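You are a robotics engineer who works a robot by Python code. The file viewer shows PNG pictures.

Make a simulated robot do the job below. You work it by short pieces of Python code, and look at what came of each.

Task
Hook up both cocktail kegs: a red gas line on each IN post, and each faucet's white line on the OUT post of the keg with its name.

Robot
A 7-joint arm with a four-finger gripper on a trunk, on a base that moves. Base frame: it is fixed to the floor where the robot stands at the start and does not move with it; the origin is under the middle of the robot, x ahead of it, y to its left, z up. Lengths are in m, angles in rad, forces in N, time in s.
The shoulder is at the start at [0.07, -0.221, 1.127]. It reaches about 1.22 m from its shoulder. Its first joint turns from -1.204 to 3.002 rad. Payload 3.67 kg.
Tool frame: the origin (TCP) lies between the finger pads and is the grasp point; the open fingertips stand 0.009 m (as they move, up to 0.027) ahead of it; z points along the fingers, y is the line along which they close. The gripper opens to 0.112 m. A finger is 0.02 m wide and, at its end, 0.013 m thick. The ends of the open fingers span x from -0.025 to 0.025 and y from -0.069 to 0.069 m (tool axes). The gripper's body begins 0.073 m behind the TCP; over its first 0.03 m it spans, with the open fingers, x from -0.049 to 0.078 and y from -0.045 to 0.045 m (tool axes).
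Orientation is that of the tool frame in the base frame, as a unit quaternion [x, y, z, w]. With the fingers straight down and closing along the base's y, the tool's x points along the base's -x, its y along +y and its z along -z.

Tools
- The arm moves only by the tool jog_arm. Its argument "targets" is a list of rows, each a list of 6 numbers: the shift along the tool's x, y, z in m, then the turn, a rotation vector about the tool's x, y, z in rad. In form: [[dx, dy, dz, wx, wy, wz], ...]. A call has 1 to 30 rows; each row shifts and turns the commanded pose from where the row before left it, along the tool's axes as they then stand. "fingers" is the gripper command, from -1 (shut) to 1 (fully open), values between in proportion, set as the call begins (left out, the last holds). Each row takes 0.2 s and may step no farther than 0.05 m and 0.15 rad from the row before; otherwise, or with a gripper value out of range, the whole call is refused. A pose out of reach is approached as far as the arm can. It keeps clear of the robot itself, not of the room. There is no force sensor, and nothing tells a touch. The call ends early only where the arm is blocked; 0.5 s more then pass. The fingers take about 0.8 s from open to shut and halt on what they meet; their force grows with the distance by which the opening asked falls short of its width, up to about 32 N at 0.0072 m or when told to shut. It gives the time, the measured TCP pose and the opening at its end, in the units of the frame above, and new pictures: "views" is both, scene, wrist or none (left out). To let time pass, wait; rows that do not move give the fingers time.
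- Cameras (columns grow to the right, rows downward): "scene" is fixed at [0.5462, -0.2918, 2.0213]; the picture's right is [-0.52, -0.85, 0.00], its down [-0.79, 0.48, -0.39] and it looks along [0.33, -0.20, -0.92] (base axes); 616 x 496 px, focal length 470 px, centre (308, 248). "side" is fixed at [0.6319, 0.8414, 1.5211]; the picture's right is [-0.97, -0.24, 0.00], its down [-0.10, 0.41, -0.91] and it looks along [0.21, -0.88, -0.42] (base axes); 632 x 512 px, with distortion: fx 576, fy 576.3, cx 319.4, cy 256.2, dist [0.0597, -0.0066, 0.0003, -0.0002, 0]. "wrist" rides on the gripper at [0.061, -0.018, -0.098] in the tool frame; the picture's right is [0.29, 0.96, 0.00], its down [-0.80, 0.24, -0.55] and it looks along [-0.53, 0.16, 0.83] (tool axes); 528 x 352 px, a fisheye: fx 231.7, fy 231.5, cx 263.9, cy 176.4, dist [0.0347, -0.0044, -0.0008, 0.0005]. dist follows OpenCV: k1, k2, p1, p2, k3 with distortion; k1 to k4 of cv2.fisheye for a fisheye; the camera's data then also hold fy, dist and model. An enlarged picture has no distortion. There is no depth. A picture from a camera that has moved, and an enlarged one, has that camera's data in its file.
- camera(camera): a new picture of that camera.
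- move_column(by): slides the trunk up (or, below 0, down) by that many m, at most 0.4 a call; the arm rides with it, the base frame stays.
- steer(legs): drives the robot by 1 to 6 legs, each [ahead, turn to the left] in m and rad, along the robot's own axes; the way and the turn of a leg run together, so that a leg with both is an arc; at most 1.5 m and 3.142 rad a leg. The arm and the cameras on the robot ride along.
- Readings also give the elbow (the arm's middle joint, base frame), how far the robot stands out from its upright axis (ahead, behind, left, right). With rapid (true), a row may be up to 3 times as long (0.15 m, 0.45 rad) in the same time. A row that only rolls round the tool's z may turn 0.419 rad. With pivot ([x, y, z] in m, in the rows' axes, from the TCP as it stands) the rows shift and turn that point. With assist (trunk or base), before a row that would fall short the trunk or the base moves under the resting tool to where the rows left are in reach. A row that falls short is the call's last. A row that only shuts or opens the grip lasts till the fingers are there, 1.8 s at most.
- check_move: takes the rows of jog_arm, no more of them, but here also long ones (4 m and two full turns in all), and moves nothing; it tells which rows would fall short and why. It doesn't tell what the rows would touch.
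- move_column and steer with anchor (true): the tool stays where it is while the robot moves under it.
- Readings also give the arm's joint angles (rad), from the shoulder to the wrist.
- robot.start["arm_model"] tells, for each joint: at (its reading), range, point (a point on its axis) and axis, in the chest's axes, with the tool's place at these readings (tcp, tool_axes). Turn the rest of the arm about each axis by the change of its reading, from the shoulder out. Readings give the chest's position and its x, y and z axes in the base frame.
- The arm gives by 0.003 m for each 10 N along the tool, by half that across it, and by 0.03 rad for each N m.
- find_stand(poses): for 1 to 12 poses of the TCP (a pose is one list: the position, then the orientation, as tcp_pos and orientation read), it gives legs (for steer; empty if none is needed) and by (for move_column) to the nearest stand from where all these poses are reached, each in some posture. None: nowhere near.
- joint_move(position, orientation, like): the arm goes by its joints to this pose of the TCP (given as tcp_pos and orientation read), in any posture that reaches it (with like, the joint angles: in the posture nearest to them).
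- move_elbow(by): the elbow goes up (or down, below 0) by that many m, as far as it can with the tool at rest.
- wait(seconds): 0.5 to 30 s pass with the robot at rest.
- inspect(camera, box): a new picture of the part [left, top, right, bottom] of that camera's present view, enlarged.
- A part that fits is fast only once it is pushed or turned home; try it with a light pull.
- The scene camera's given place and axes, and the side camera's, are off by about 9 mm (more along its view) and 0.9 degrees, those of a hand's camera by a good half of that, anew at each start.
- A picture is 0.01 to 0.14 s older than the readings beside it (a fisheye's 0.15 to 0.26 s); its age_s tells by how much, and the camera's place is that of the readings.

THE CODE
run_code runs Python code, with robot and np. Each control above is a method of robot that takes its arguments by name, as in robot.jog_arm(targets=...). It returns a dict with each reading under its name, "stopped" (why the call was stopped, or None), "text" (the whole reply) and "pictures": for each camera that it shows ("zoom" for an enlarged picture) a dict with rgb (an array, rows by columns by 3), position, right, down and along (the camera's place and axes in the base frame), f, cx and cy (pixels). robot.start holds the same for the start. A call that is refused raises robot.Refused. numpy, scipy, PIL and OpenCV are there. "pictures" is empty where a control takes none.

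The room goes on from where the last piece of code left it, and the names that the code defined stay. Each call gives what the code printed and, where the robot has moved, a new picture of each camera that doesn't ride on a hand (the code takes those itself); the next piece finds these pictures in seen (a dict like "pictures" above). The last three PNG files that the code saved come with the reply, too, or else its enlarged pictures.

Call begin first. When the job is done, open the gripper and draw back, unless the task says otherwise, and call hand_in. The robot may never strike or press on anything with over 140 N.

Request:
begin()

```text
The code runs in /workdir/runs/start0.
t: 0.0
tcp_pos: [0.6267, 0.1136, 1.1112]
orientation: [0.0, 1.0, 0.0, 0.001]
opening: 0.1118
joint angles: [2.721, -0.106, 0.599, 1.798, -0.185, -0.946, 0.7]
elbow: [0.305, -0.145, 1.5891]
trunk travel left (down, up): [-0.575, 0.265]
robot x, y, heading: [0.0043, -0.0005, 0.002]
stands out: [0.695, 0.28, 0.3, 0.3]
chest position: [0.0001, -0.0003, 1.1267]
chest axes: [[1.0, 0.0, -0.0002], [0.0, 1.0, 0.0001], [0.0002, -0.0001, 1.0]]
at 0 s; pictures: scene, side
```

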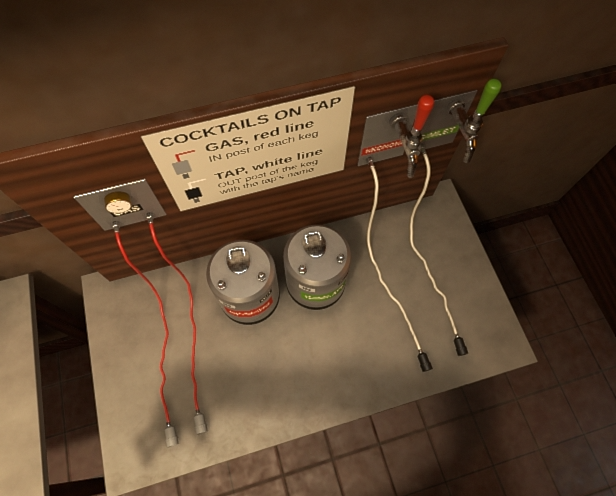

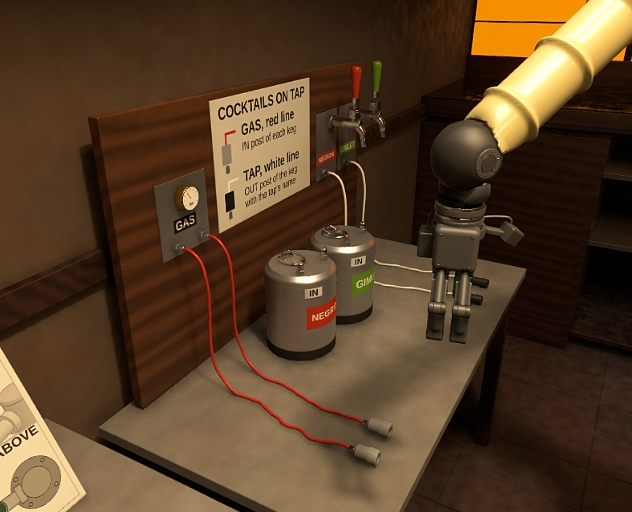

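```python
import numpy as np, cv2
from PIL import Image
print(robot.start.keys())
print(robot.start['text'])
print(robot.start['arm_model'])
for k,v in robot.start['pictures'].items():
    print(k,{a:b for a,b in v.items() if a!='rgb'})
def save(p,name):
    Image.fromarray(p['rgb']).save(name)
r=robot.inspect(camera='scene',box=[195,215,365,335]); save(r['pictures']['zoom'],'a.png')
print({a:b for a,b in r['pictures']['zoom'].items() if a!='rgb'})
r=robot.inspect(camera='side',box=[250,210,400,370]); save(r['pictures']['zoom'],'b.png')
r=robot.camera(camera='wrist'); save(r['pictures']['wrist'],'c.png')
print({a:b for a,b in r['pictures']['wrist'].items() if a!='rgb'})
```

```text
dict_keys(['stopped', 'text', 't', 'tcp_pos', 'orientation', 'opening', 'joint angles', 'elbow', 'trunk travel left (down, up)', 'robot x, y, heading', 'stands out', 'chest position', 'chest axes', 'pictures', 'arm_model'])
t: 0.0
tcp_pos: [0.6267, 0.1136, 1.1112]
orientation: [0.0, 1.0, 0.0, 0.001]
opening: 0.1118
joint angles: [2.721, -0.106, 0.599, 1.798, -0.185, -0.946, 0.7]
elbow: [0.305, -0.145, 1.5891]
trunk travel left (down, up): [-0.575, 0.265]
robot x, y, heading: [0.0043, -0.0005, 0.002]
stands out: [0.695, 0.28, 0.3, 0.3]
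chest position: [0.0001, -0.0003, 1.1267]
chest axes: [[1.0, 0.0, -0.0002], [0.0, 1.0, 0.0001], [0.0002, -0.0001, 1.0]]
{'at': [2.72167, -0.10681, 0.5983, 1.79682, -0.18518, -0.94562, 0.69935], 'range': [[-1.15192, 2.96706], [-0.40143, 2.56563], [-2.56563, 2.56563], [0.03491, 2.51327], [-2.86234, 2.86234], [-2.00713, 2.00713], [-3.00197, 3.00197]], 'point': [[0.0698, -0.136, 0.0001], [0.0698, -0.2213, 0.0001], [0.1331, -0.2047, 0.1418], [0.3073, -0.1454, 0.4579], [0.423, -0.0568, 0.3972], [0.6256, 0.1135, 0.2062], [0.6256, 0.1135, 0.1512]], 'axis': [[0.0, -1.0, 0.0001], [0.9132, 0.0, -0.4076], [0.4053, 0.1067, 0.908], [-0.5503, 0.8216, 0.1491], [0.6206, 0.5219, -0.5852], [0.6437, -0.7653, 0.0002], [0.0002, -0.0001, -1.0]], 'slides': [False, False, False, False, False, False, False], 'tcp': [0.6256, 0.1135, -0.0153], 'tool_axes': [[-1.0, 0.0, -0.0002], [0.0, 1.0, -0.0001], [0.0002, -0.0001, -1.0]]}
scene {'position': array([ 0.5462, -0.2918,  2.0213]), 'right': array([-0.521 , -0.8535,  0.    ]), 'down': array([-0.7871,  0.4805, -0.3869]), 'along': array([ 0.3302, -0.2016, -0.9221]), 'f': 470.4, 'cx': 308.0, 'cy': 248.0, 'age_s': 0.085}
wrist {'position': array([0.5635, 0.0948, 1.21  ]), 'right': array([-0.2879,  0.9577,  0.0014]), 'down': array([0.7972, 0.2388, 0.5546]), 'along': array([ 0.5307,  0.1608, -0.8321]), 'f': 231.7, 'cx': 263.9, 'cy': 176.4, 'fy': 231.5, 'dist': array([ 0.0347, -0.0044, -0.0008,  0.0005]), 'model': 'fisheye', 'age_s': 0.223}
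side {'position': array([0.6319, 0.8414, 1.5211]), 'right': array([-0.9716, -0.2368,  0.    ]), 'down': array([-0.1001,  0.4107, -0.9062]), 'along': array([ 0.2146, -0.8805, -0.4228]), 'f': 576.0, 'cx': 319.4, 'cy': 256.2, 'fy': 576.3, 'dist': array([ 0.0597, -0.0066,  0.0003, -0.0002,  0.    ]), 'model': 'radial', 'age_s': 0.062}
{'position': array([ 0.5462, -0.2918,  2.0213]), 'right': array([-0.521 , -0.8535,  0.    ]), 'down': array([-0.7871,  0.4805, -0.3869]), 'along': array([ 0.3302, -0.2016, -0.9221]), 'f': 1704.6, 'cx': 409.5, 'cy': 150.2, 'age_s': 0.085}
{'position': array([0.5635, 0.0948, 1.21  ]), 'right': array([-0.2879,  0.9577,  0.0014]), 'down': array([0.7972, 0.2388, 0.5546]), 'along': array([ 0.5307,  0.1608, -0.8321]), 'f': 231.7, 'cx': 263.9, 'cy': 176.4, 'fy': 231.5, 'dist': array([ 0.0347, -0.0044, -0.0008,  0.0005]), 'model': 'fisheye', 'age_s': 0.223}
at 0 s; pictures: a.png, b.png, c.png
```

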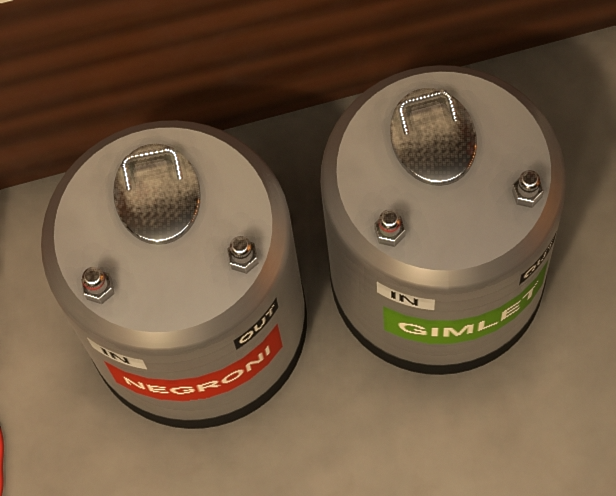

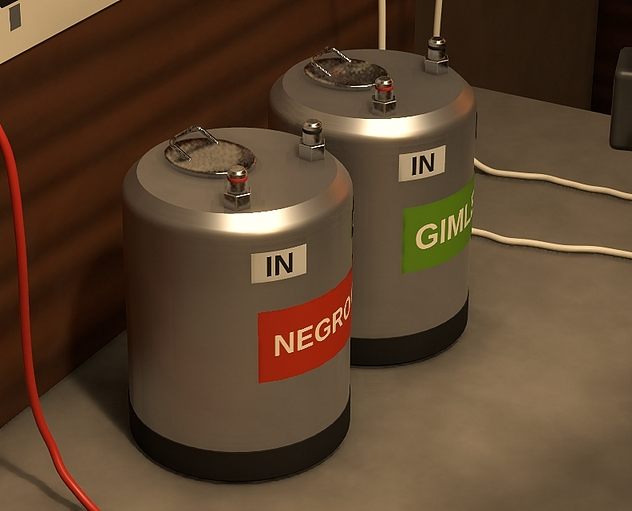

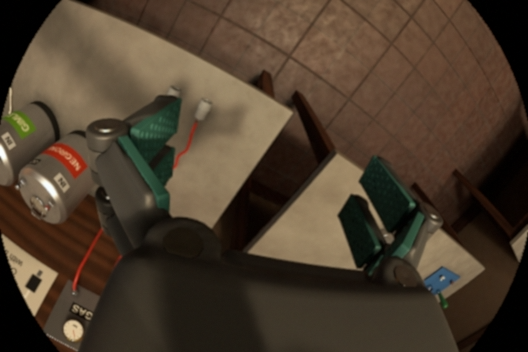

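```python
Z={}
def insp(cam,box,name):
    r=robot.inspect(camera=cam,box=box); p=r['pictures']['zoom']; save(p,name); Z[name]=p; return p
insp('scene',[140,395,240,470],'a.png')
insp('side',[335,400,415,480],'b.png')
insp('scene',[395,315,495,390],'c.png')
```

```text
at 0 s; pictures: a.png, b.png, c.png
```

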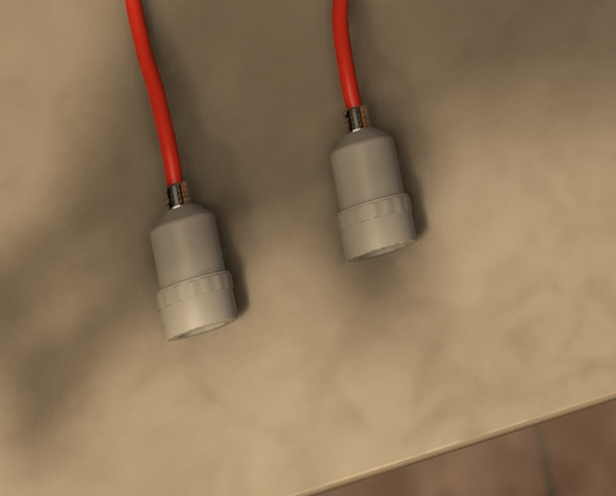

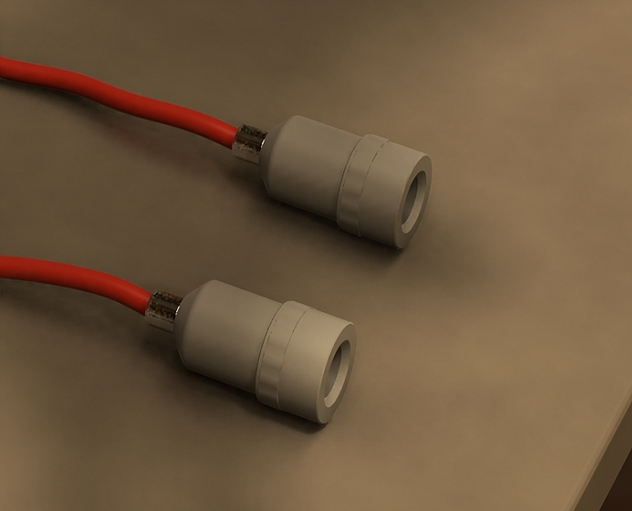

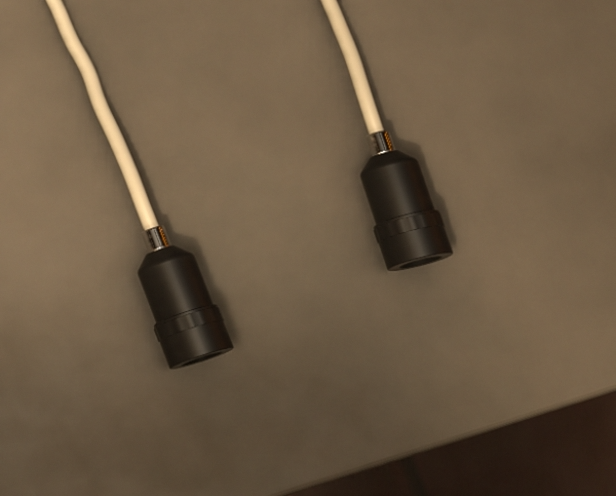

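```python
insp('scene',[345,70,515,200],'d.png')
insp('side',[195,60,400,240],'e.png')
insp('side',[0,340,200,512],'f.png')
```

```text
at 0 s; pictures: d.png, e.png, f.png
```

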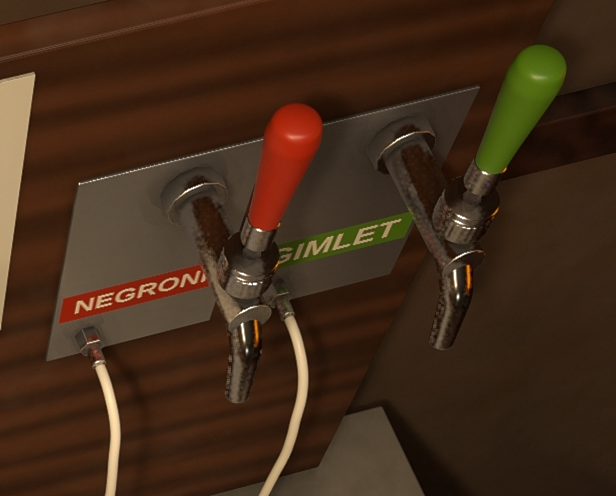

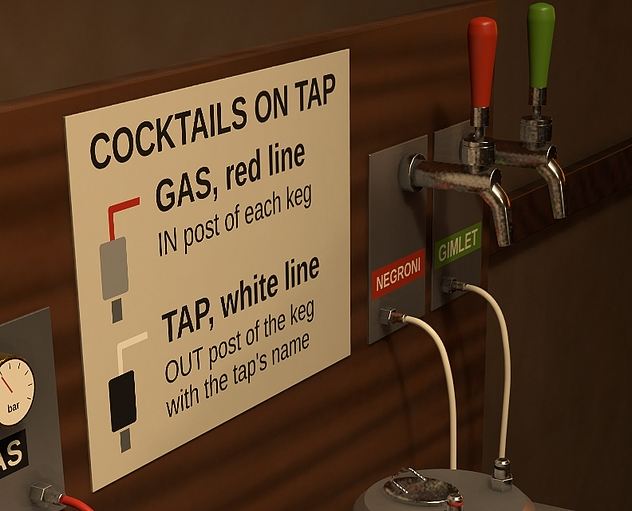

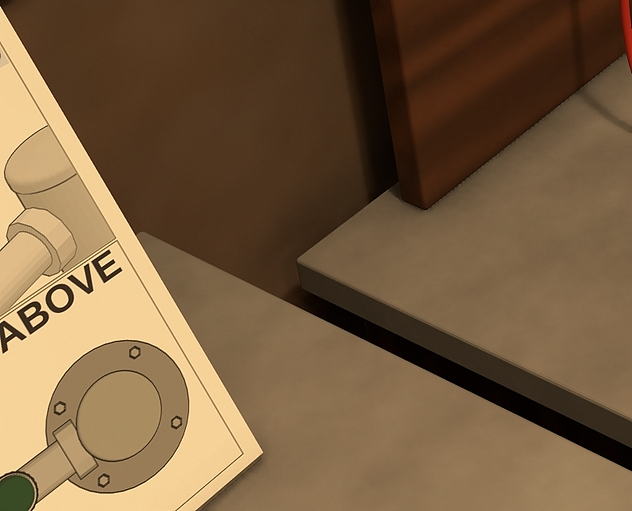

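```python
from scipy.spatial.transform import Rotation as Rot
np.set_printoptions(precision=4,suppress=True,linewidth=150)
def ray(p,u,v):
    fx=p['f']; fy=p.get('fy',fx)
    x=(u-p['cx'])/fx; y=(v-p['cy'])/fy
    m=p.get('model')
    if m=='fisheye':
        k=p['dist']; td=np.hypot(x,y); t=td
        for i in range(20):
            t=td/(1+k[0]*t**2+k[1]*t**4+k[2]*t**6+k[3]*t**8)
        d=np.array([np.sin(t)*x/max(td,1e-9),np.sin(t)*y/max(td,1e-9),np.cos(t)])
    elif m=='radial':
        q=cv2.undistortPoints(np.array([[[u,v]]],float),np.array([[fx,0,p['cx']],[0,fy,p['cy']],[0,0,1]]),p['dist'])[0,0]
        d=np.array([q[0],q[1],1])
    else: d=np.array([x,y,1.])
    d=d[0]*p['right']+d[1]*p['down']+d[2]*p['along']
    return np.array(p['position']),d/np.linalg.norm(d)
def proj(p,X):
    X=np.array(X,float)-p['position']; c=np.array([X@p['right'],X@p['down'],X@p['along']])
    fx=p['f']; fy=p.get('fy',fx); m=p.get('model')
    if m=='fisheye':
        r=np.hypot(c[0],c[1]); t=np.arctan2(r,c[2]); k=p['dist']
        td=t*(1+k[0]*t**2+k[1]*t**4+k[2]*t**6+k[3]*t**8); x,y=c[0]/r*td,c[1]/r*td
    else:
        x,y=c[0]/c[2],c[1]/c[2]
        if m=='radial':
            k=p['dist']; r2=x*x+y*y; s=1+k[0]*r2+k[1]*r2*r2+k[4]*r2**3
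            x,y=x*s+2*k[2]*x*y+k[3]*(r2+2*x*x), y*s+k[2]*(r2+2*y*y)+2*k[3]*x*y
    return np.array([fx*x+p['cx'],fy*y+p['cy']])
def tri(*obs):
    A=np.zeros((3,3));b=np.zeros(3);rs=[]
    for p,u,v in obs:
        o,d=ray(p,u,v);M=np.eye(3)-np.outer(d,d);A+=M;b+=M@o;rs.append((o,M))
    X=np.linalg.solve(A,b)
    return X,[round(float(np.linalg.norm(M@(X-o))),4) for o,M in rs]
def onz(p,u,v,z):
    o,d=ray(p,u,v);return o+d*(z-o[2])/d[2]
pa=robot.inspect(camera='scene',box=[195,215,365,335])['pictures']['zoom']
pb=robot.inspect(camera='side',box=[250,210,400,370])['pictures']['zoom']
for n,a,b in [('N_in',(93,275),(237,170)),('N_out',(240,244),(312,123)),('G_in',(389,218),(384,80)),('G_out',(530,178),(436,40))]:
    print(n,tri((pa,*a),(pb,*b)))
S=robot.start['pictures']['scene'];D=robot.start['pictures']['side']
print('gas conn1 mouth',tri((Z['a.png'],202,329),(Z['b.png'],339,372)))
print('gas conn1 top',tri((Z['a.png'],180,205),(Z['b.png'],180,315)))
print('gas conn2 mouth',tri((Z['a.png'],381,250),(Z['b.png'],415,202)))
print('gas conn2 top',tri((Z['a.png'],359,128),(Z['b.png'],266,147)))
print('gas fit1',tri((S,117,230),(D,183,248)))
print('gas fit2',tri((S,151,220),(D,208,236)))
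print('tap fit1',tri((Z['d.png'],98,358),(Z['e.png'],403,318)))
print('tap fit2',tri((Z['d.png'],288,312),(Z['e.png'],464,287)))
print('red handle',tri((Z['d.png'],296,118),(Z['e.png'],482,25)))
print('green handle',tri((Z['d.png'],541,62),(Z['e.png'],541,12)))
print('red spout',tri((Z['d.png'],237,398),(Z['e.png'],504,243)))
print('green spout',tri((Z['d.png'],441,345),(Z['e.png'],559,217)))
print('table corner',tri((S,537,361),(D,527,268)))
print('table corner',tri((S,82,276),(D,99,427)))
print('board corner',tri((S,507,43),(D,351,72)))
```

```text
N_in (array([ 0.9585, -0.301 ,  0.951 ]), [0.0034, 0.0034])
N_out (array([ 0.9262, -0.3944,  0.9506]), [0.0042, 0.0042])
G_in (array([ 0.8899, -0.4884,  0.951 ]), [0.0045, 0.0045])
G_out (array([ 0.8648, -0.5847,  0.9504]), [0.0048, 0.0048])
gas conn1 mouth (array([0.7233, 0.0048, 0.7112]), [0.0031, 0.0031])
gas conn1 top (array([ 0.7728, -0.0078,  0.7103]), [0.0028, 0.0028])
gas conn2 mouth (array([ 0.7115, -0.0725,  0.7108]), [0.0037, 0.0037])
gas conn2 top (array([ 0.7603, -0.0862,  0.7109]), [0.0034, 0.0034])
gas fit1 (array([ 1.1679, -0.1542,  1.0307]), [0.0023, 0.0023])
gas fit2 (array([ 1.149 , -0.2323,  1.0287]), [0.0047, 0.0047])
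tap fit1 (array([ 1.0012, -0.7584,  1.0293]), [0.0061, 0.0061])
tap fit2 (array([ 0.9636, -0.8916,  1.0282]), [0.0066, 0.0066])
red handle (array([ 0.9329, -0.7915,  1.3173]), [0.0067, 0.0067])
green handle (array([ 0.8961, -0.9249,  1.315 ]), [0.0072, 0.0072])
red spout (array([ 0.8993, -0.7792,  1.1072]), [0.0032, 0.0032])
green spout (array([ 0.8633, -0.913 ,  1.105 ]), [0.0042, 0.0042])
table corner (array([ 0.3896, -0.9453,  0.6973]), [0.0098, 0.0098])
table corner (array([1.292 , 0.0396, 0.6995]), [0.0005, 0.0005])
board corner (array([ 0.9933, -1.0587,  1.272 ]), [0.0027, 0.0027])
at 0 s; pictures: 011_zoom.png, 012_zoom.png
```

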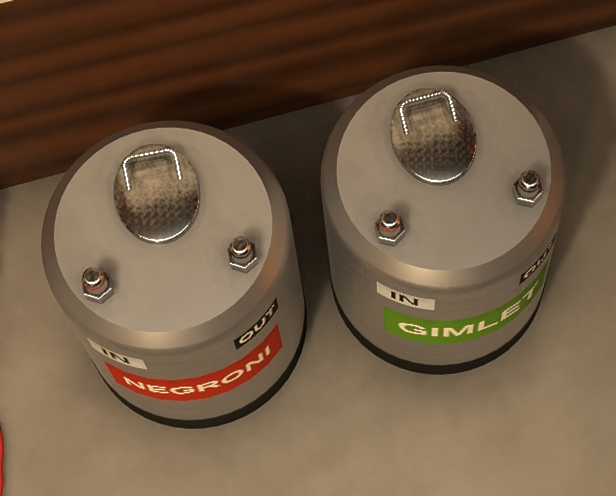

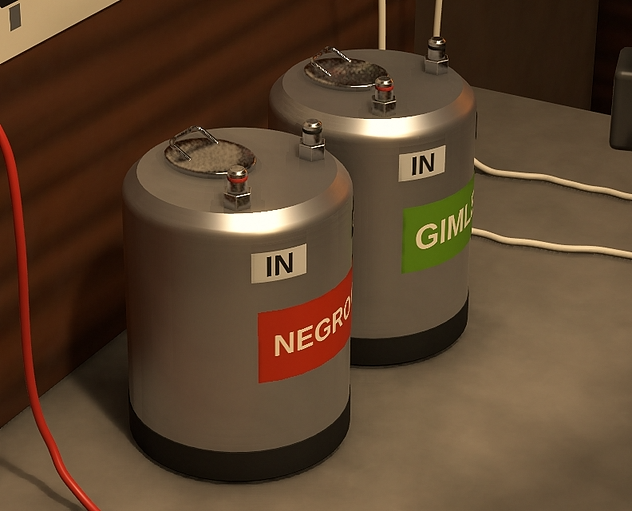

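```python
p=insp('side',[390,190,540,350],'a.png')
def pose(r): return np.array(r['tcp_pos']),Rot.from_quat(r['orientation'])
print(proj(p,robot.start['tcp_pos']))
r=robot.jog_arm(targets=[[0]*6],fingers=-0.45,views='wrist'); print(r['text'])
r=robot.wait(seconds=0.6);print(r['opening'])
p=insp('side',[390,190,540,350],'b.png')
r=robot.camera(camera='wrist'); save(r['pictures']['wrist'],'c.png')
print(r.keys())
for n,(u,v) in dict(w1m=(201,359),w1t=(162,249),w2m=(420,262),w2t=(386,153)).items(): print(n,onz(Z['c.png'],u,v,0.711))
```

```text
[255.431  377.0271]
t: 1.0
tcp_pos: [0.6271, 0.1134, 1.1109]
orientation: [0.0, 1.0, 0.0, 0.0]
opening: 0.0304
joint angles: [2.721, -0.106, 0.599, 1.796, -0.185, -0.946, 0.698]
elbow: [0.3105, -0.1462, 1.5855]
joints allow a turn about the tool's z of: [0.698, -4.363]
trunk travel left (down, up): [-0.575, 0.265]
robot x, y, heading: [0.0043, -0.0005, 0.002]
stands out: [0.696, 0.28, 0.3, 0.3]
chest position: [0.0003, -0.0004, 1.1267]
chest axes: [[1.0, 0.0, -0.0004], [0.0, 1.0, 0.0002], [0.0004, -0.0002, 1.0]]
0.0304
dict_keys(['stopped', 'text', 'taken', 'pictures'])
w1m [ 0.5369 -0.6678  0.711 ]
w1t [ 0.5847 -0.682   0.711 ]
w2m [ 0.5199 -0.7772  0.711 ]
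w2t [ 0.5665 -0.7949  0.711 ]
at 2 s; pictures: scene, side, a.png, b.png, c.png
```

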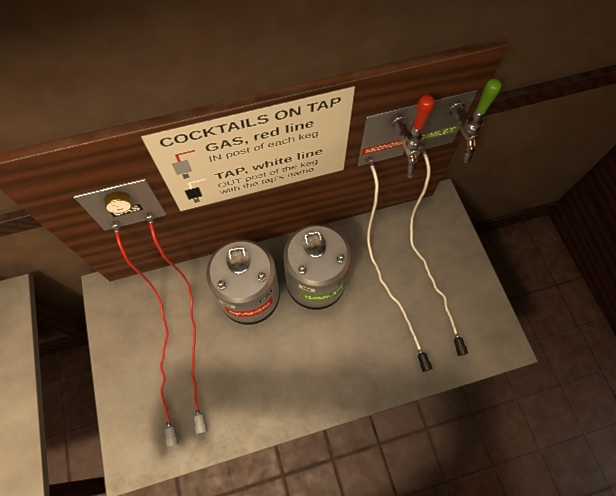

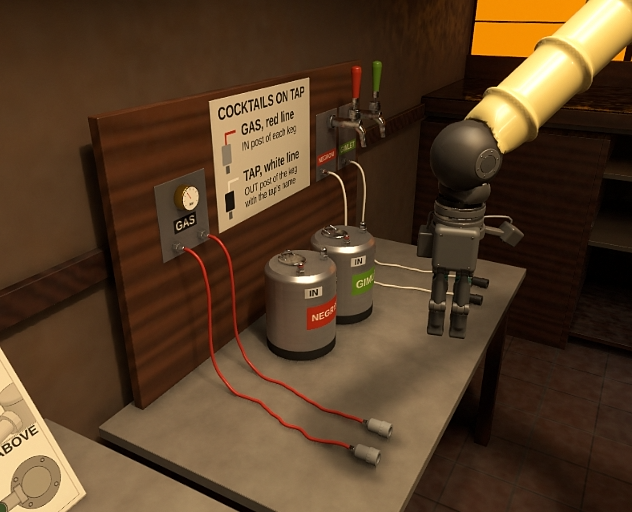

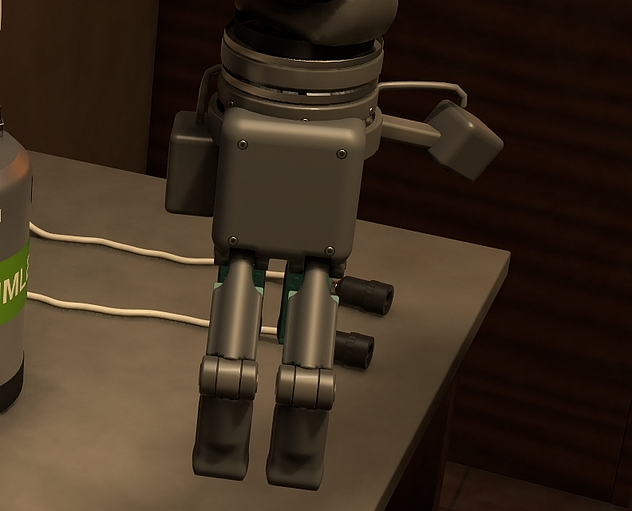

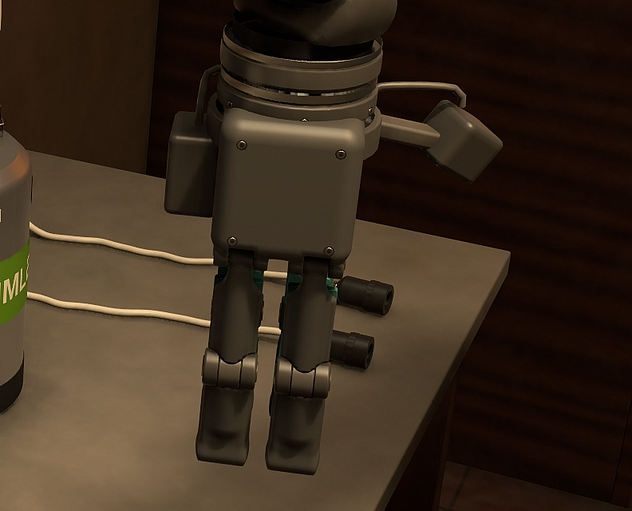

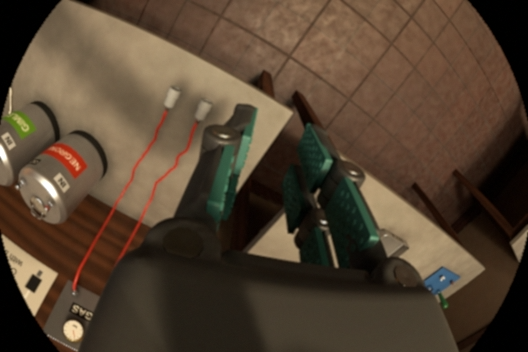

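```python
from scipy.spatial.transform import Slerp
cur={}
def upd(r):
    cur['r']=r; cur['p'],cur['R']=pose(r); return r
upd(robot.wait(seconds=0.5))
def rows_to(p0,R0,p1,R1,step=0.04,astep=0.12):
    p1=np.array(p1,float)
    rv=(R0.inv()*R1).as_rotvec()
    n=int(max(1,np.ceil(np.linalg.norm(p1-p0)/step),np.ceil(np.linalg.norm(rv)/astep)))
    rows=[];R=R0
    for i in range(n):
        rows.append(list(R.inv().apply((p1-p0)/n))+list(rv/n)); R=R*Rot.from_rotvec(rv/n)
    return [[float(x) for x in r] for r in rows]
def path_rows(wps,step=0.04,astep=0.12,p=None,R=None):
    p=cur['p'] if p is None else p; R=cur['R'] if R is None else R; rows=[]
    for q,Q in wps:
        Q=R if Q is None else Q
        rows+=rows_to(p,R,q,Q,step,astep); p,R=np.array(q,float),Q
    return rows
def brief(r):
    print('t',r['t'],'tcp',np.array(r['tcp_pos']),'q',np.array(r['orientation']),'open',r['opening'],'stopped',r['stopped'])
    print('   joints',r['joint angles'],'elbow',r['elbow'])
def run(rows,**k):
    for i in range(0,len(rows),30):
        r=upd(robot.jog_arm(targets=rows[i:i+30],**k))
        if r['stopped']: print(r['text']); break
    brief(r); return r
def go(wps,step=0.04,astep=0.12,**k): return run(path_rows(wps,step,astep),**k)
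def frame(x,z):
    z=np.array(z,float);z/=np.linalg.norm(z);x=np.array(x,float);x-=z*(x@z);x/=np.linalg.norm(x)
    return Rot.from_matrix(np.c_[x,np.cross(z,x),z])
n=np.array([0.963,-0.27,0]);n/=np.linalg.norm(n); lat=np.array([-n[1],n[0],0]); up=np.array([0,0,1.])
Rpick=frame(-n,-up); Rplace=frame(-up,n)
posts=dict(N_in=np.array([0.9585,-0.301,0.951]),N_out=np.array([0.9262,-0.3944,0.951]),G_in=np.array([0.8899,-0.4884,0.951]),G_out=np.array([0.8648,-0.5847,0.951]))
def chk(wps):
    print(robot.check_move(targets=path_rows(wps,step=0.15,astep=0.4))['text'])
chk([([0.74,-0.08,0.85],Rpick),([0.74,-0.08,0.73],Rpick),([0.72,-0.08,1.1],Rpick),([0.72,-0.3,1.15],Rplace),(posts['G_in']+0.1*up,Rplace),(posts['G_in'],Rplace)])
chk([([0.56,-0.675,1.0],Rpick),([0.56,-0.675,0.73],Rpick),([0.6,-0.675,1.1],Rpick),([0.7,-0.5,1.15],Rplace),(posts['N_out']+0.1*up,Rplace),(posts['N_out'],Rplace)])
```

```text
would fall short: row 11, 12, 13, 14 (row 11: joint 5 at its end (1 is at the shoulder); short by 0.005 m and 0.035 rad; another posture of the arm reaches the last pose; with assist the robot looks for a place from which the rows are in reach)
would fall short: row 15, 16, 17, 18 (row 15: joint 5 at its end (1 is at the shoulder); short by 0.015 m and 0.122 rad; another posture of the arm reaches the last pose; with assist the robot looks for a place from which the rows are in reach)
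at 2 s; pictures: scene, side
```

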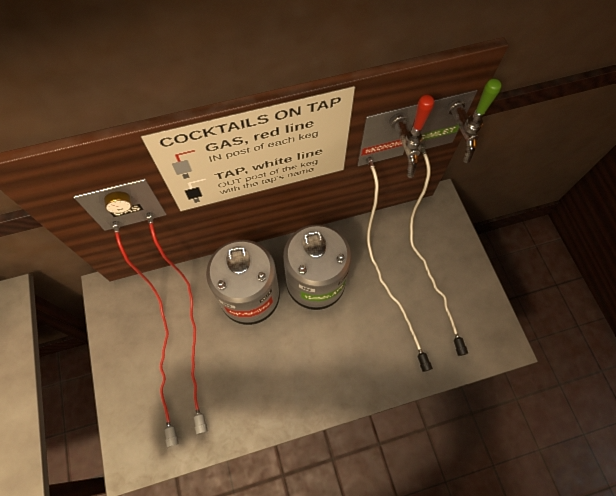

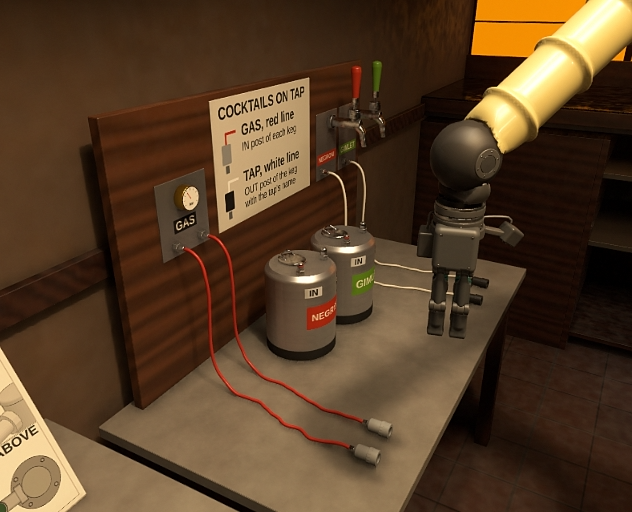

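```python
AM=robot.start['arm_model']
at=np.array(AM['at']);PT=np.array(AM['point']);AX=np.array(AM['axis']);AX/=np.linalg.norm(AX,axis=1)[:,None];RG=np.array(AM['range'])
def fk(q,chest=None):
    chest=np.array(cur['r']['chest position']) if chest is None else chest
    R=np.eye(3);t=np.zeros(3);pts=[];axs=[]
    for i in range(7):
        pts.append(R@PT[i]+t+chest);axs.append(R@AX[i])
        Ri=Rot.from_rotvec(AX[i]*(q[i]-at[i])).as_matrix()
        t=t+R@(PT[i]-Ri@PT[i]);R=R@Ri
    return R@np.array(AM['tcp'])+t+chest,Rot.from_matrix(R@np.array(AM['tool_axes']).T),np.array(pts),np.array(axs)
def ik(p,R,q0,chest=None,it=60):
    q=np.array(q0,float)
    for k in range(it):
        P,Q,pts,axs=fk(q,chest)
        e=np.r_[np.array(p)-P,(R*Q.inv()).as_rotvec()]
        if np.linalg.norm(e)<1e-5:break
        J=np.r_[np.cross(axs,P-pts).T,axs.T]
        dq=J.T@np.linalg.solve(J@J.T+1e-4*np.eye(6),e)
        q=np.clip(q+dq*min(1,0.3/np.abs(dq).max()),RG[:,0],RG[:,1])
    return q,np.linalg.norm(e),pts
q=np.array(cur['r']['joint angles'])
def sim(wps,q):
    p,R=fk(q)[:2]
    for P,Q in wps:
        P=np.array(P);rv=(R.inv()*Q).as_rotvec()
        for s in np.linspace(0,1,16)[1:]:
            q,e,pts=ik(p+(P-p)*s,R*Rot.from_rotvec(rv*s),q)
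        print(P,np.round(q,2),round(e,4),'elbow',np.round(pts[3],2),'wrist',np.round(pts[5],2))
        p,R=P,Q
    return q
Rmid=Rpick*Rot.from_rotvec((Rpick.inv()*Rplace).as_rotvec()/2)
sim([([0.74,-0.08,0.85],Rpick),([0.74,-0.08,0.73],Rpick),([0.72,-0.08,1.1],Rpick),([0.72,-0.2,1.12],Rmid),([0.72,-0.3,1.15],Rplace),(posts['G_in']+0.1*up,Rplace),(posts['G_in'],Rplace)],q)
for y in (0.05,-0.08,-0.2,-0.3,-0.4):
  for z in (0.9,1.1):
    print(y,z,end=' ')
    chk([([0.74,-0.08,0.73],Rpick),([0.72,y,z],Rpick),([0.78,y,z],Rplace),([0.72,-0.3,1.15],Rplace),(posts['G_in']+0.1*up,Rplace),(posts['G_in'],Rplace)])
```

```text
[ 0.74 -0.08  0.85] [ 2.32 -0.04  0.24  1.78 -0.27 -0.57  0.7 ] 0.0 elbow [ 0.47 -0.19  1.46] wrist [ 0.74 -0.08  1.07]
[ 0.74 -0.08  0.73] [ 2.14 -0.09  0.2   1.72 -0.29 -0.43  0.72] 0.0 elbow [ 0.53 -0.17  1.37] wrist [ 0.74 -0.08  0.95]
[ 0.72 -0.08  1.1 ] [ 2.67  0.04  0.32  1.76 -0.22 -0.95  0.67] 0.0 elbow [ 0.34 -0.23  1.57] wrist [ 0.72 -0.08  1.32]
[ 0.72 -0.2   1.12] [ 2.9  -0.31 -0.04  2.19 -0.42  0.03  0.85] 0.0 elbow [ 0.22 -0.07  1.6 ] wrist [ 0.57 -0.16  1.28]
[ 0.72 -0.3   1.15] [ 2.67 -0.4  -0.26  2.39  0.2   1.13  0.39] 0.0 elbow [ 0.32 -0.03  1.54] wrist [ 0.51 -0.24  1.15]
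[ 0.8899 -0.4884  1.051 ] [ 2.27 -0.06 -0.48  1.89 -0.01  1.13  0.4 ] 0.0 elbow [ 0.49 -0.21  1.44] wrist [ 0.68 -0.43  1.05]
[ 0.8899 -0.4884  0.951 ] [ 2.1  -0.03 -0.45  1.84  0.06  1.24  0.38] 0.0 elbow [ 0.54 -0.22  1.36] wrist [ 0.68 -0.43  0.95]
0.05 0.9 would fall short: row 13, 14, 15 (row 13: joint 5, 7 at its end (1 is at the shoulder); short by 0.14 m and 0.017 rad; another posture of the arm reaches the last pose; with assist the robot looks for a place from which the rows are in reach)
0.05 1.1 would fall short: row 14, 15, 16 (row 14: joint 5, 7 at its end (1 is at the shoulder); short by 0.137 m and 0.017 rad; another posture of the arm reaches the last pose; with assist the robot looks for a place from which the rows are in reach)
-0.08 0.9 would fall short: row 12, 13, 14, 15 (row 12: joint 5, 7 at its end (1 is at the shoulder); short by 0.011 m and 0.017 rad; another posture of the arm reaches the last pose; with assist the robot looks for a place from which the rows are in reach)
-0.08 1.1 would fall short: row 13, 14, 15 (row 13: joint 5, 7 at its end (1 is at the shoulder); short by 0.14 m and 0.017 rad; another posture of the arm reaches the last pose; with assist the robot looks for a place from which the rows are in reach)
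-0.2 0.9 would fall short: row 11, 12, 13, 14 (row 11: joint 5, 7 at its end (1 is at the shoulder); short by 0.012 m and 0.017 rad; another posture of the arm reaches the last pose; with assist the robot looks for a place from which the rows are in reach)
-0.2 1.1 would fall short: row 11, 12, 13, 14 (row 11: joint 5, 7 at its end (1 is at the shoulder); short by 0.011 m and 0.017 rad; another posture of the arm reaches the last pose; with assist the robot looks for a place from which the rows are in reach)
-0.3 0.9 every row is in reach
-0.3 1.1 would fall short: row 10, 11, 12, 13, 14 (row 10: joint 5, 7 at its end (1 is at the shoulder); short by 0.002 m and 0.07 rad; another posture of the arm reaches the last pose; with assist the robot looks for a place from which the rows are in reach)
-0.4 0.9 every row is in reach
-0.4 1.1 every row is in reach
at 2 s; pictures: scene, side
```

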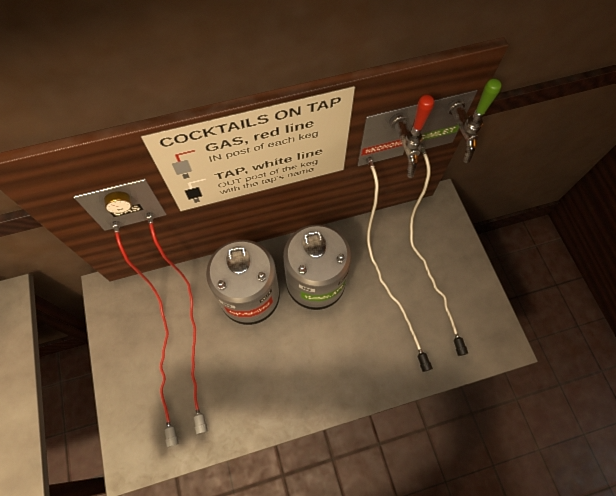

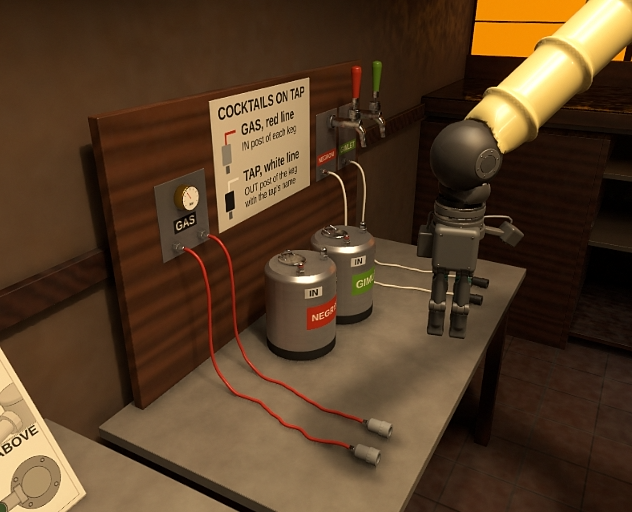

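```python
r=go([([0.738,-0.080,0.86],Rpick)],fingers=0.2,views='wrist')
r=upd(robot.wait(seconds=0.5));brief(r)
W1=robot.camera(camera='wrist')['pictures']['wrist']
Image.fromarray(W1['rgb']).resize((1056,704),Image.LANCZOS).save('a.png')
def around(cam,X,half,name,asp=None):
    base={'scene':S,'side':D}.get(cam) or robot.camera(camera='wrist')['pictures']['wrist']
    u,v=proj(base,X);h,w=base['rgb'].shape[:2]
    hw=half;hh=half*h/w
    u=min(max(u,hw),w-hw);v=min(max(v,hh),h-hh)
    return insp(cam,[int(round(u-hw)),int(round(v-hh)),int(round(u+hw)),int(round(v+hh))],name)
p=around('side',cur['p'],110,'b.png');print(proj(p,cur['p']))
p=around('scene',cur['p'],90,'c.png');print(proj(p,cur['p']))
print(proj(W1,[0.7115,-0.0725,0.7108])*2,proj(W1,[0.7603,-0.0862,0.7109])*2)
```

```text
t 4.4 tcp [ 0.7364 -0.08    0.8596] q [ 0.135  0.991  0.001 -0.004] open 0.0677 stopped None
   joints [2.34, -0.038, 0.243, 1.785, -0.262, -0.588, 0.691] elbow [0.4679, -0.1906, 1.4607]
t 4.9 tcp [ 0.7359 -0.0802  0.8598] q [ 0.135  0.991  0.    -0.002] open 0.0677 stopped None
   joints [2.342, -0.042, 0.243, 1.787, -0.264, -0.585, 0.693] elbow [0.468, -0.1891, 1.4618]
[317.1168 256.3859]
[306.3406 247.0653]
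[545.7924 153.5029] [518.4603 239.4427]
at 5 s; pictures: scene, side, a.png, b.png, c.png
```

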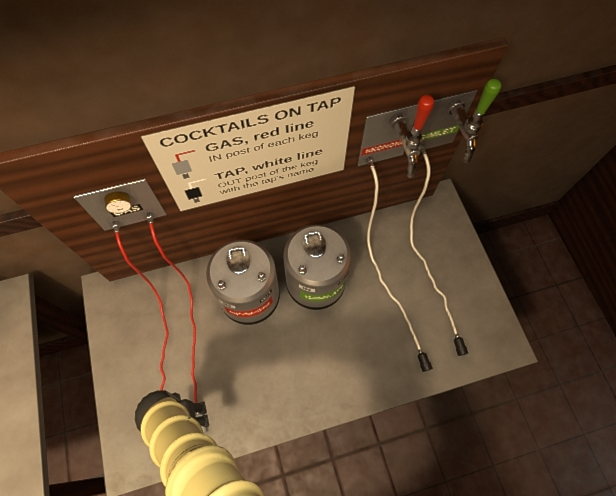

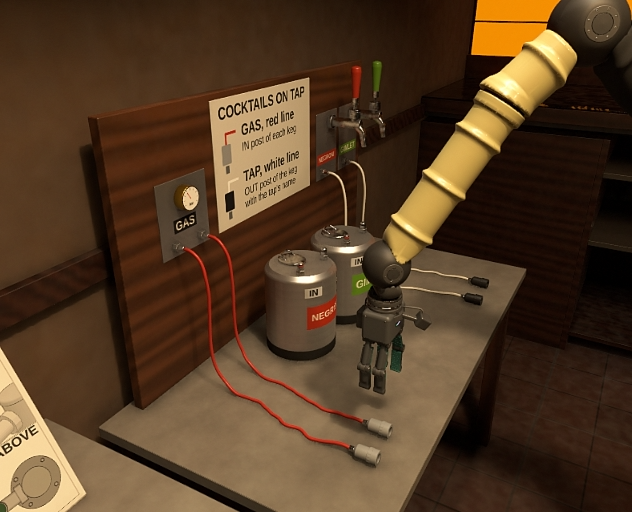

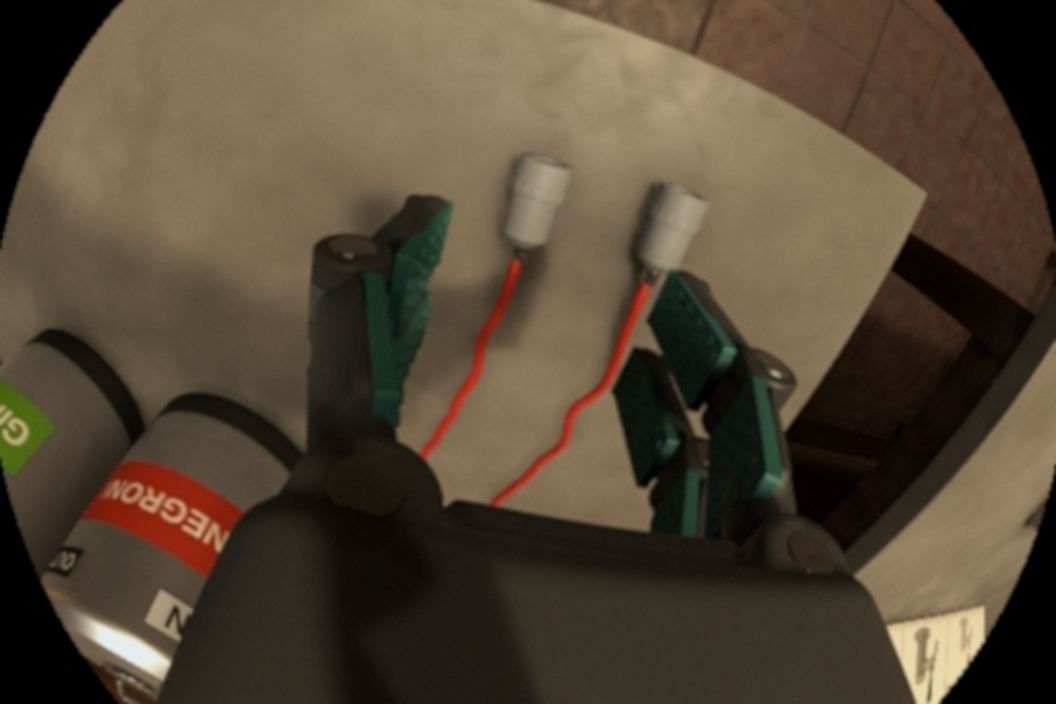

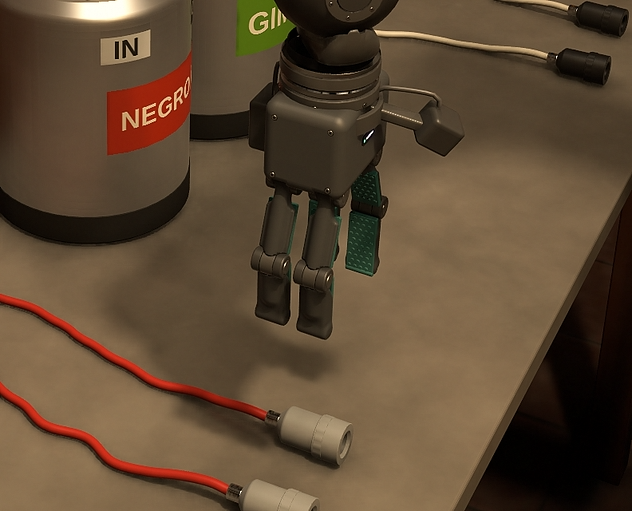

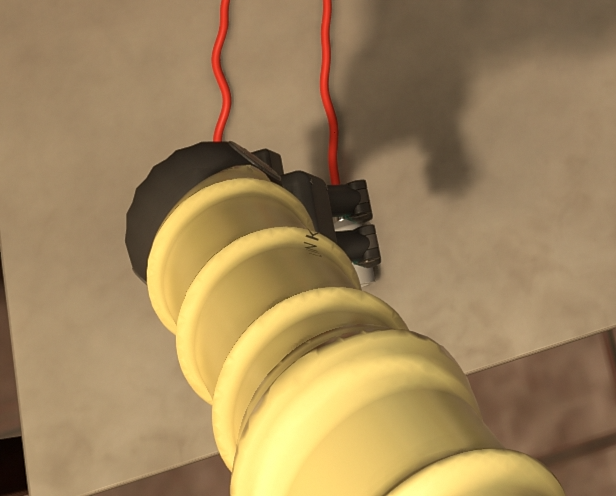

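```python
CAL=[]
def calshot(name):
    upd(robot.wait(seconds=0.5))
    X=cur['p']+cur['R'].apply([0,0.035,-0.1])
    p=around('side',X,53,name); CAL.append((cur['p'].copy(),cur['R'],p)); brief(cur['r']); return p
calshot('a.png')
WW=[]
def wshot(X,half,name):
    p=around('wrist',X,half,name);WW.append((cur['p'].copy(),cur['R'],p));return p
wshot([0.74,-0.04,0.71],90,'w0.png')
go([([0.72,-0.08,1.10],Rpick),([0.70,-0.40,1.10],Rpick)])
calshot('b.png')
wps=[([0.78,-0.42,1.10],Rplace)]
chk(wps)
go(wps)
calshot('c.png')
```

```text
t 5.4 tcp [ 0.736  -0.0803  0.8597] q [ 0.135  0.991  0.    -0.003] open 0.0677 stopped None
   joints [2.342, -0.042, 0.243, 1.787, -0.264, -0.585, 0.693] elbow [0.468, -0.1891, 1.4618]
t 9.1 tcp [ 0.6987 -0.4017  1.1019] q [0.137 0.991 0.    0.002] open 0.0677 stopped None
   joints [2.766, 0.389, -0.021, 1.792, -0.428, -0.979, 0.354] elbow [0.2771, -0.4188, 1.5632]
t 9.6 tcp [ 0.6989 -0.402   1.1014] q [0.138 0.99  0.    0.002] open 0.0677 stopped None
   joints [2.766, 0.389, -0.021, 1.792, -0.429, -0.979, 0.356] elbow [0.2797, -0.4165, 1.5623]
every row is in reach
t 12.9 tcp [ 0.7788 -0.4178  1.0993] q [ 0.096  0.701 -0.095  0.7  ] open 0.0677 stopped None
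   joints [2.463, -0.178, -0.433, 2.21, 0.026, 1.216, 0.391] elbow [0.4177, -0.1449, 1.5091]
t 13.4 tcp [ 0.7793 -0.4173  1.0989] q [ 0.098  0.701 -0.097  0.7  ] open 0.0677 stopped None
   joints [2.463, -0.178, -0.431, 2.21, 0.028, 1.216, 0.389] elbow [0.4201, -0.1444, 1.5043]
at 13 s; pictures: scene, side, w0.png, b.png, c.png
```

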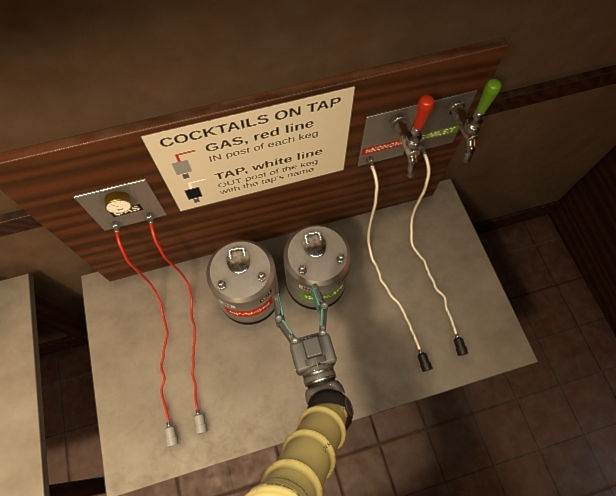

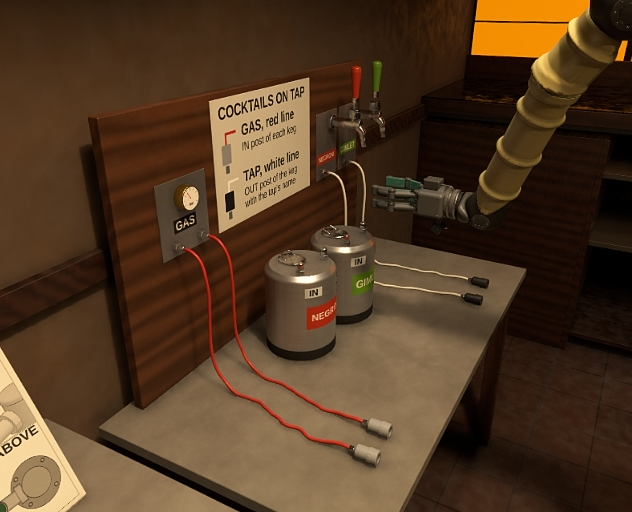

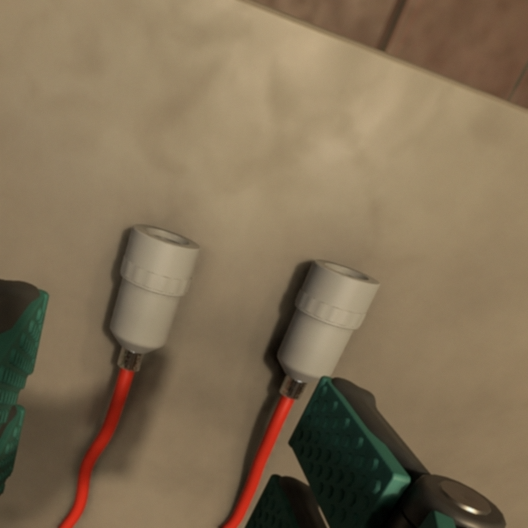

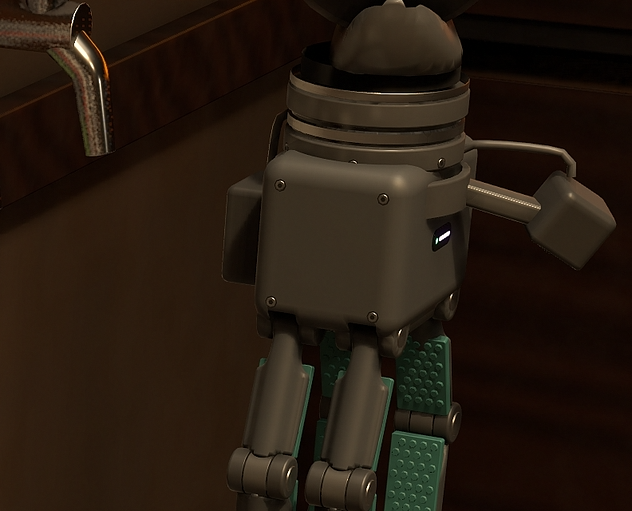

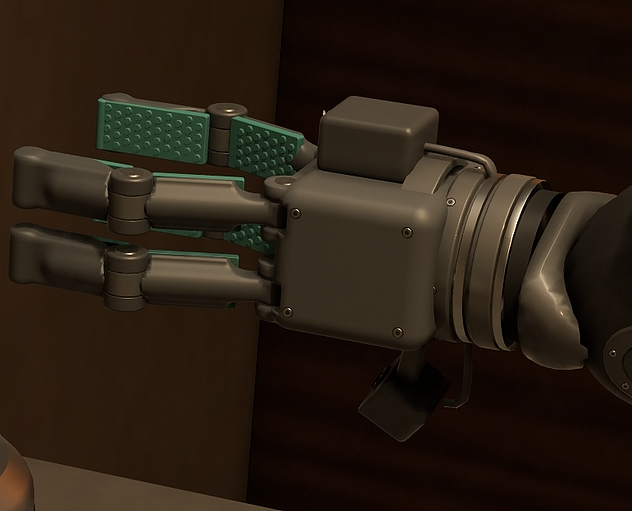

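```python
Image.fromarray(CAL[0][2]['rgb']).save('a.png')
go([(posts['G_in']-0.03*n+0.10*up,Rplace)],fingers=1.0)
calshot('b.png')
W=robot.camera(camera='wrist')['pictures']['wrist']
Image.fromarray(W['rgb']).resize((1056,704),Image.LANCZOS).save('c.png')
for k in posts: print(k,proj(W,posts[k])*2)
```

```text
t 15.1 tcp [ 0.8631 -0.4766  1.0506] q [ 0.095  0.701 -0.092  0.701] open 0.1114 stopped None
   joints [2.299, -0.063, -0.461, 1.969, -0.01, 1.175, 0.384] elbow [0.4786, -0.2025, 1.4467]
t 15.6 tcp [ 0.8627 -0.4764  1.0511] q [ 0.095  0.701 -0.094  0.701] open 0.1114 stopped None
   joints [2.299, -0.063, -0.461, 1.969, -0.01, 1.175, 0.384] elbow [0.4791, -0.2046, 1.4466]
N_in [1000.2132  217.0827]
N_out [884.2582 110.9897]
G_in [623.0852 -40.473 ]
G_out [ 268.2205 -100.0047]
at 16 s; pictures: scene, side, a.png, b.png, c.png
```

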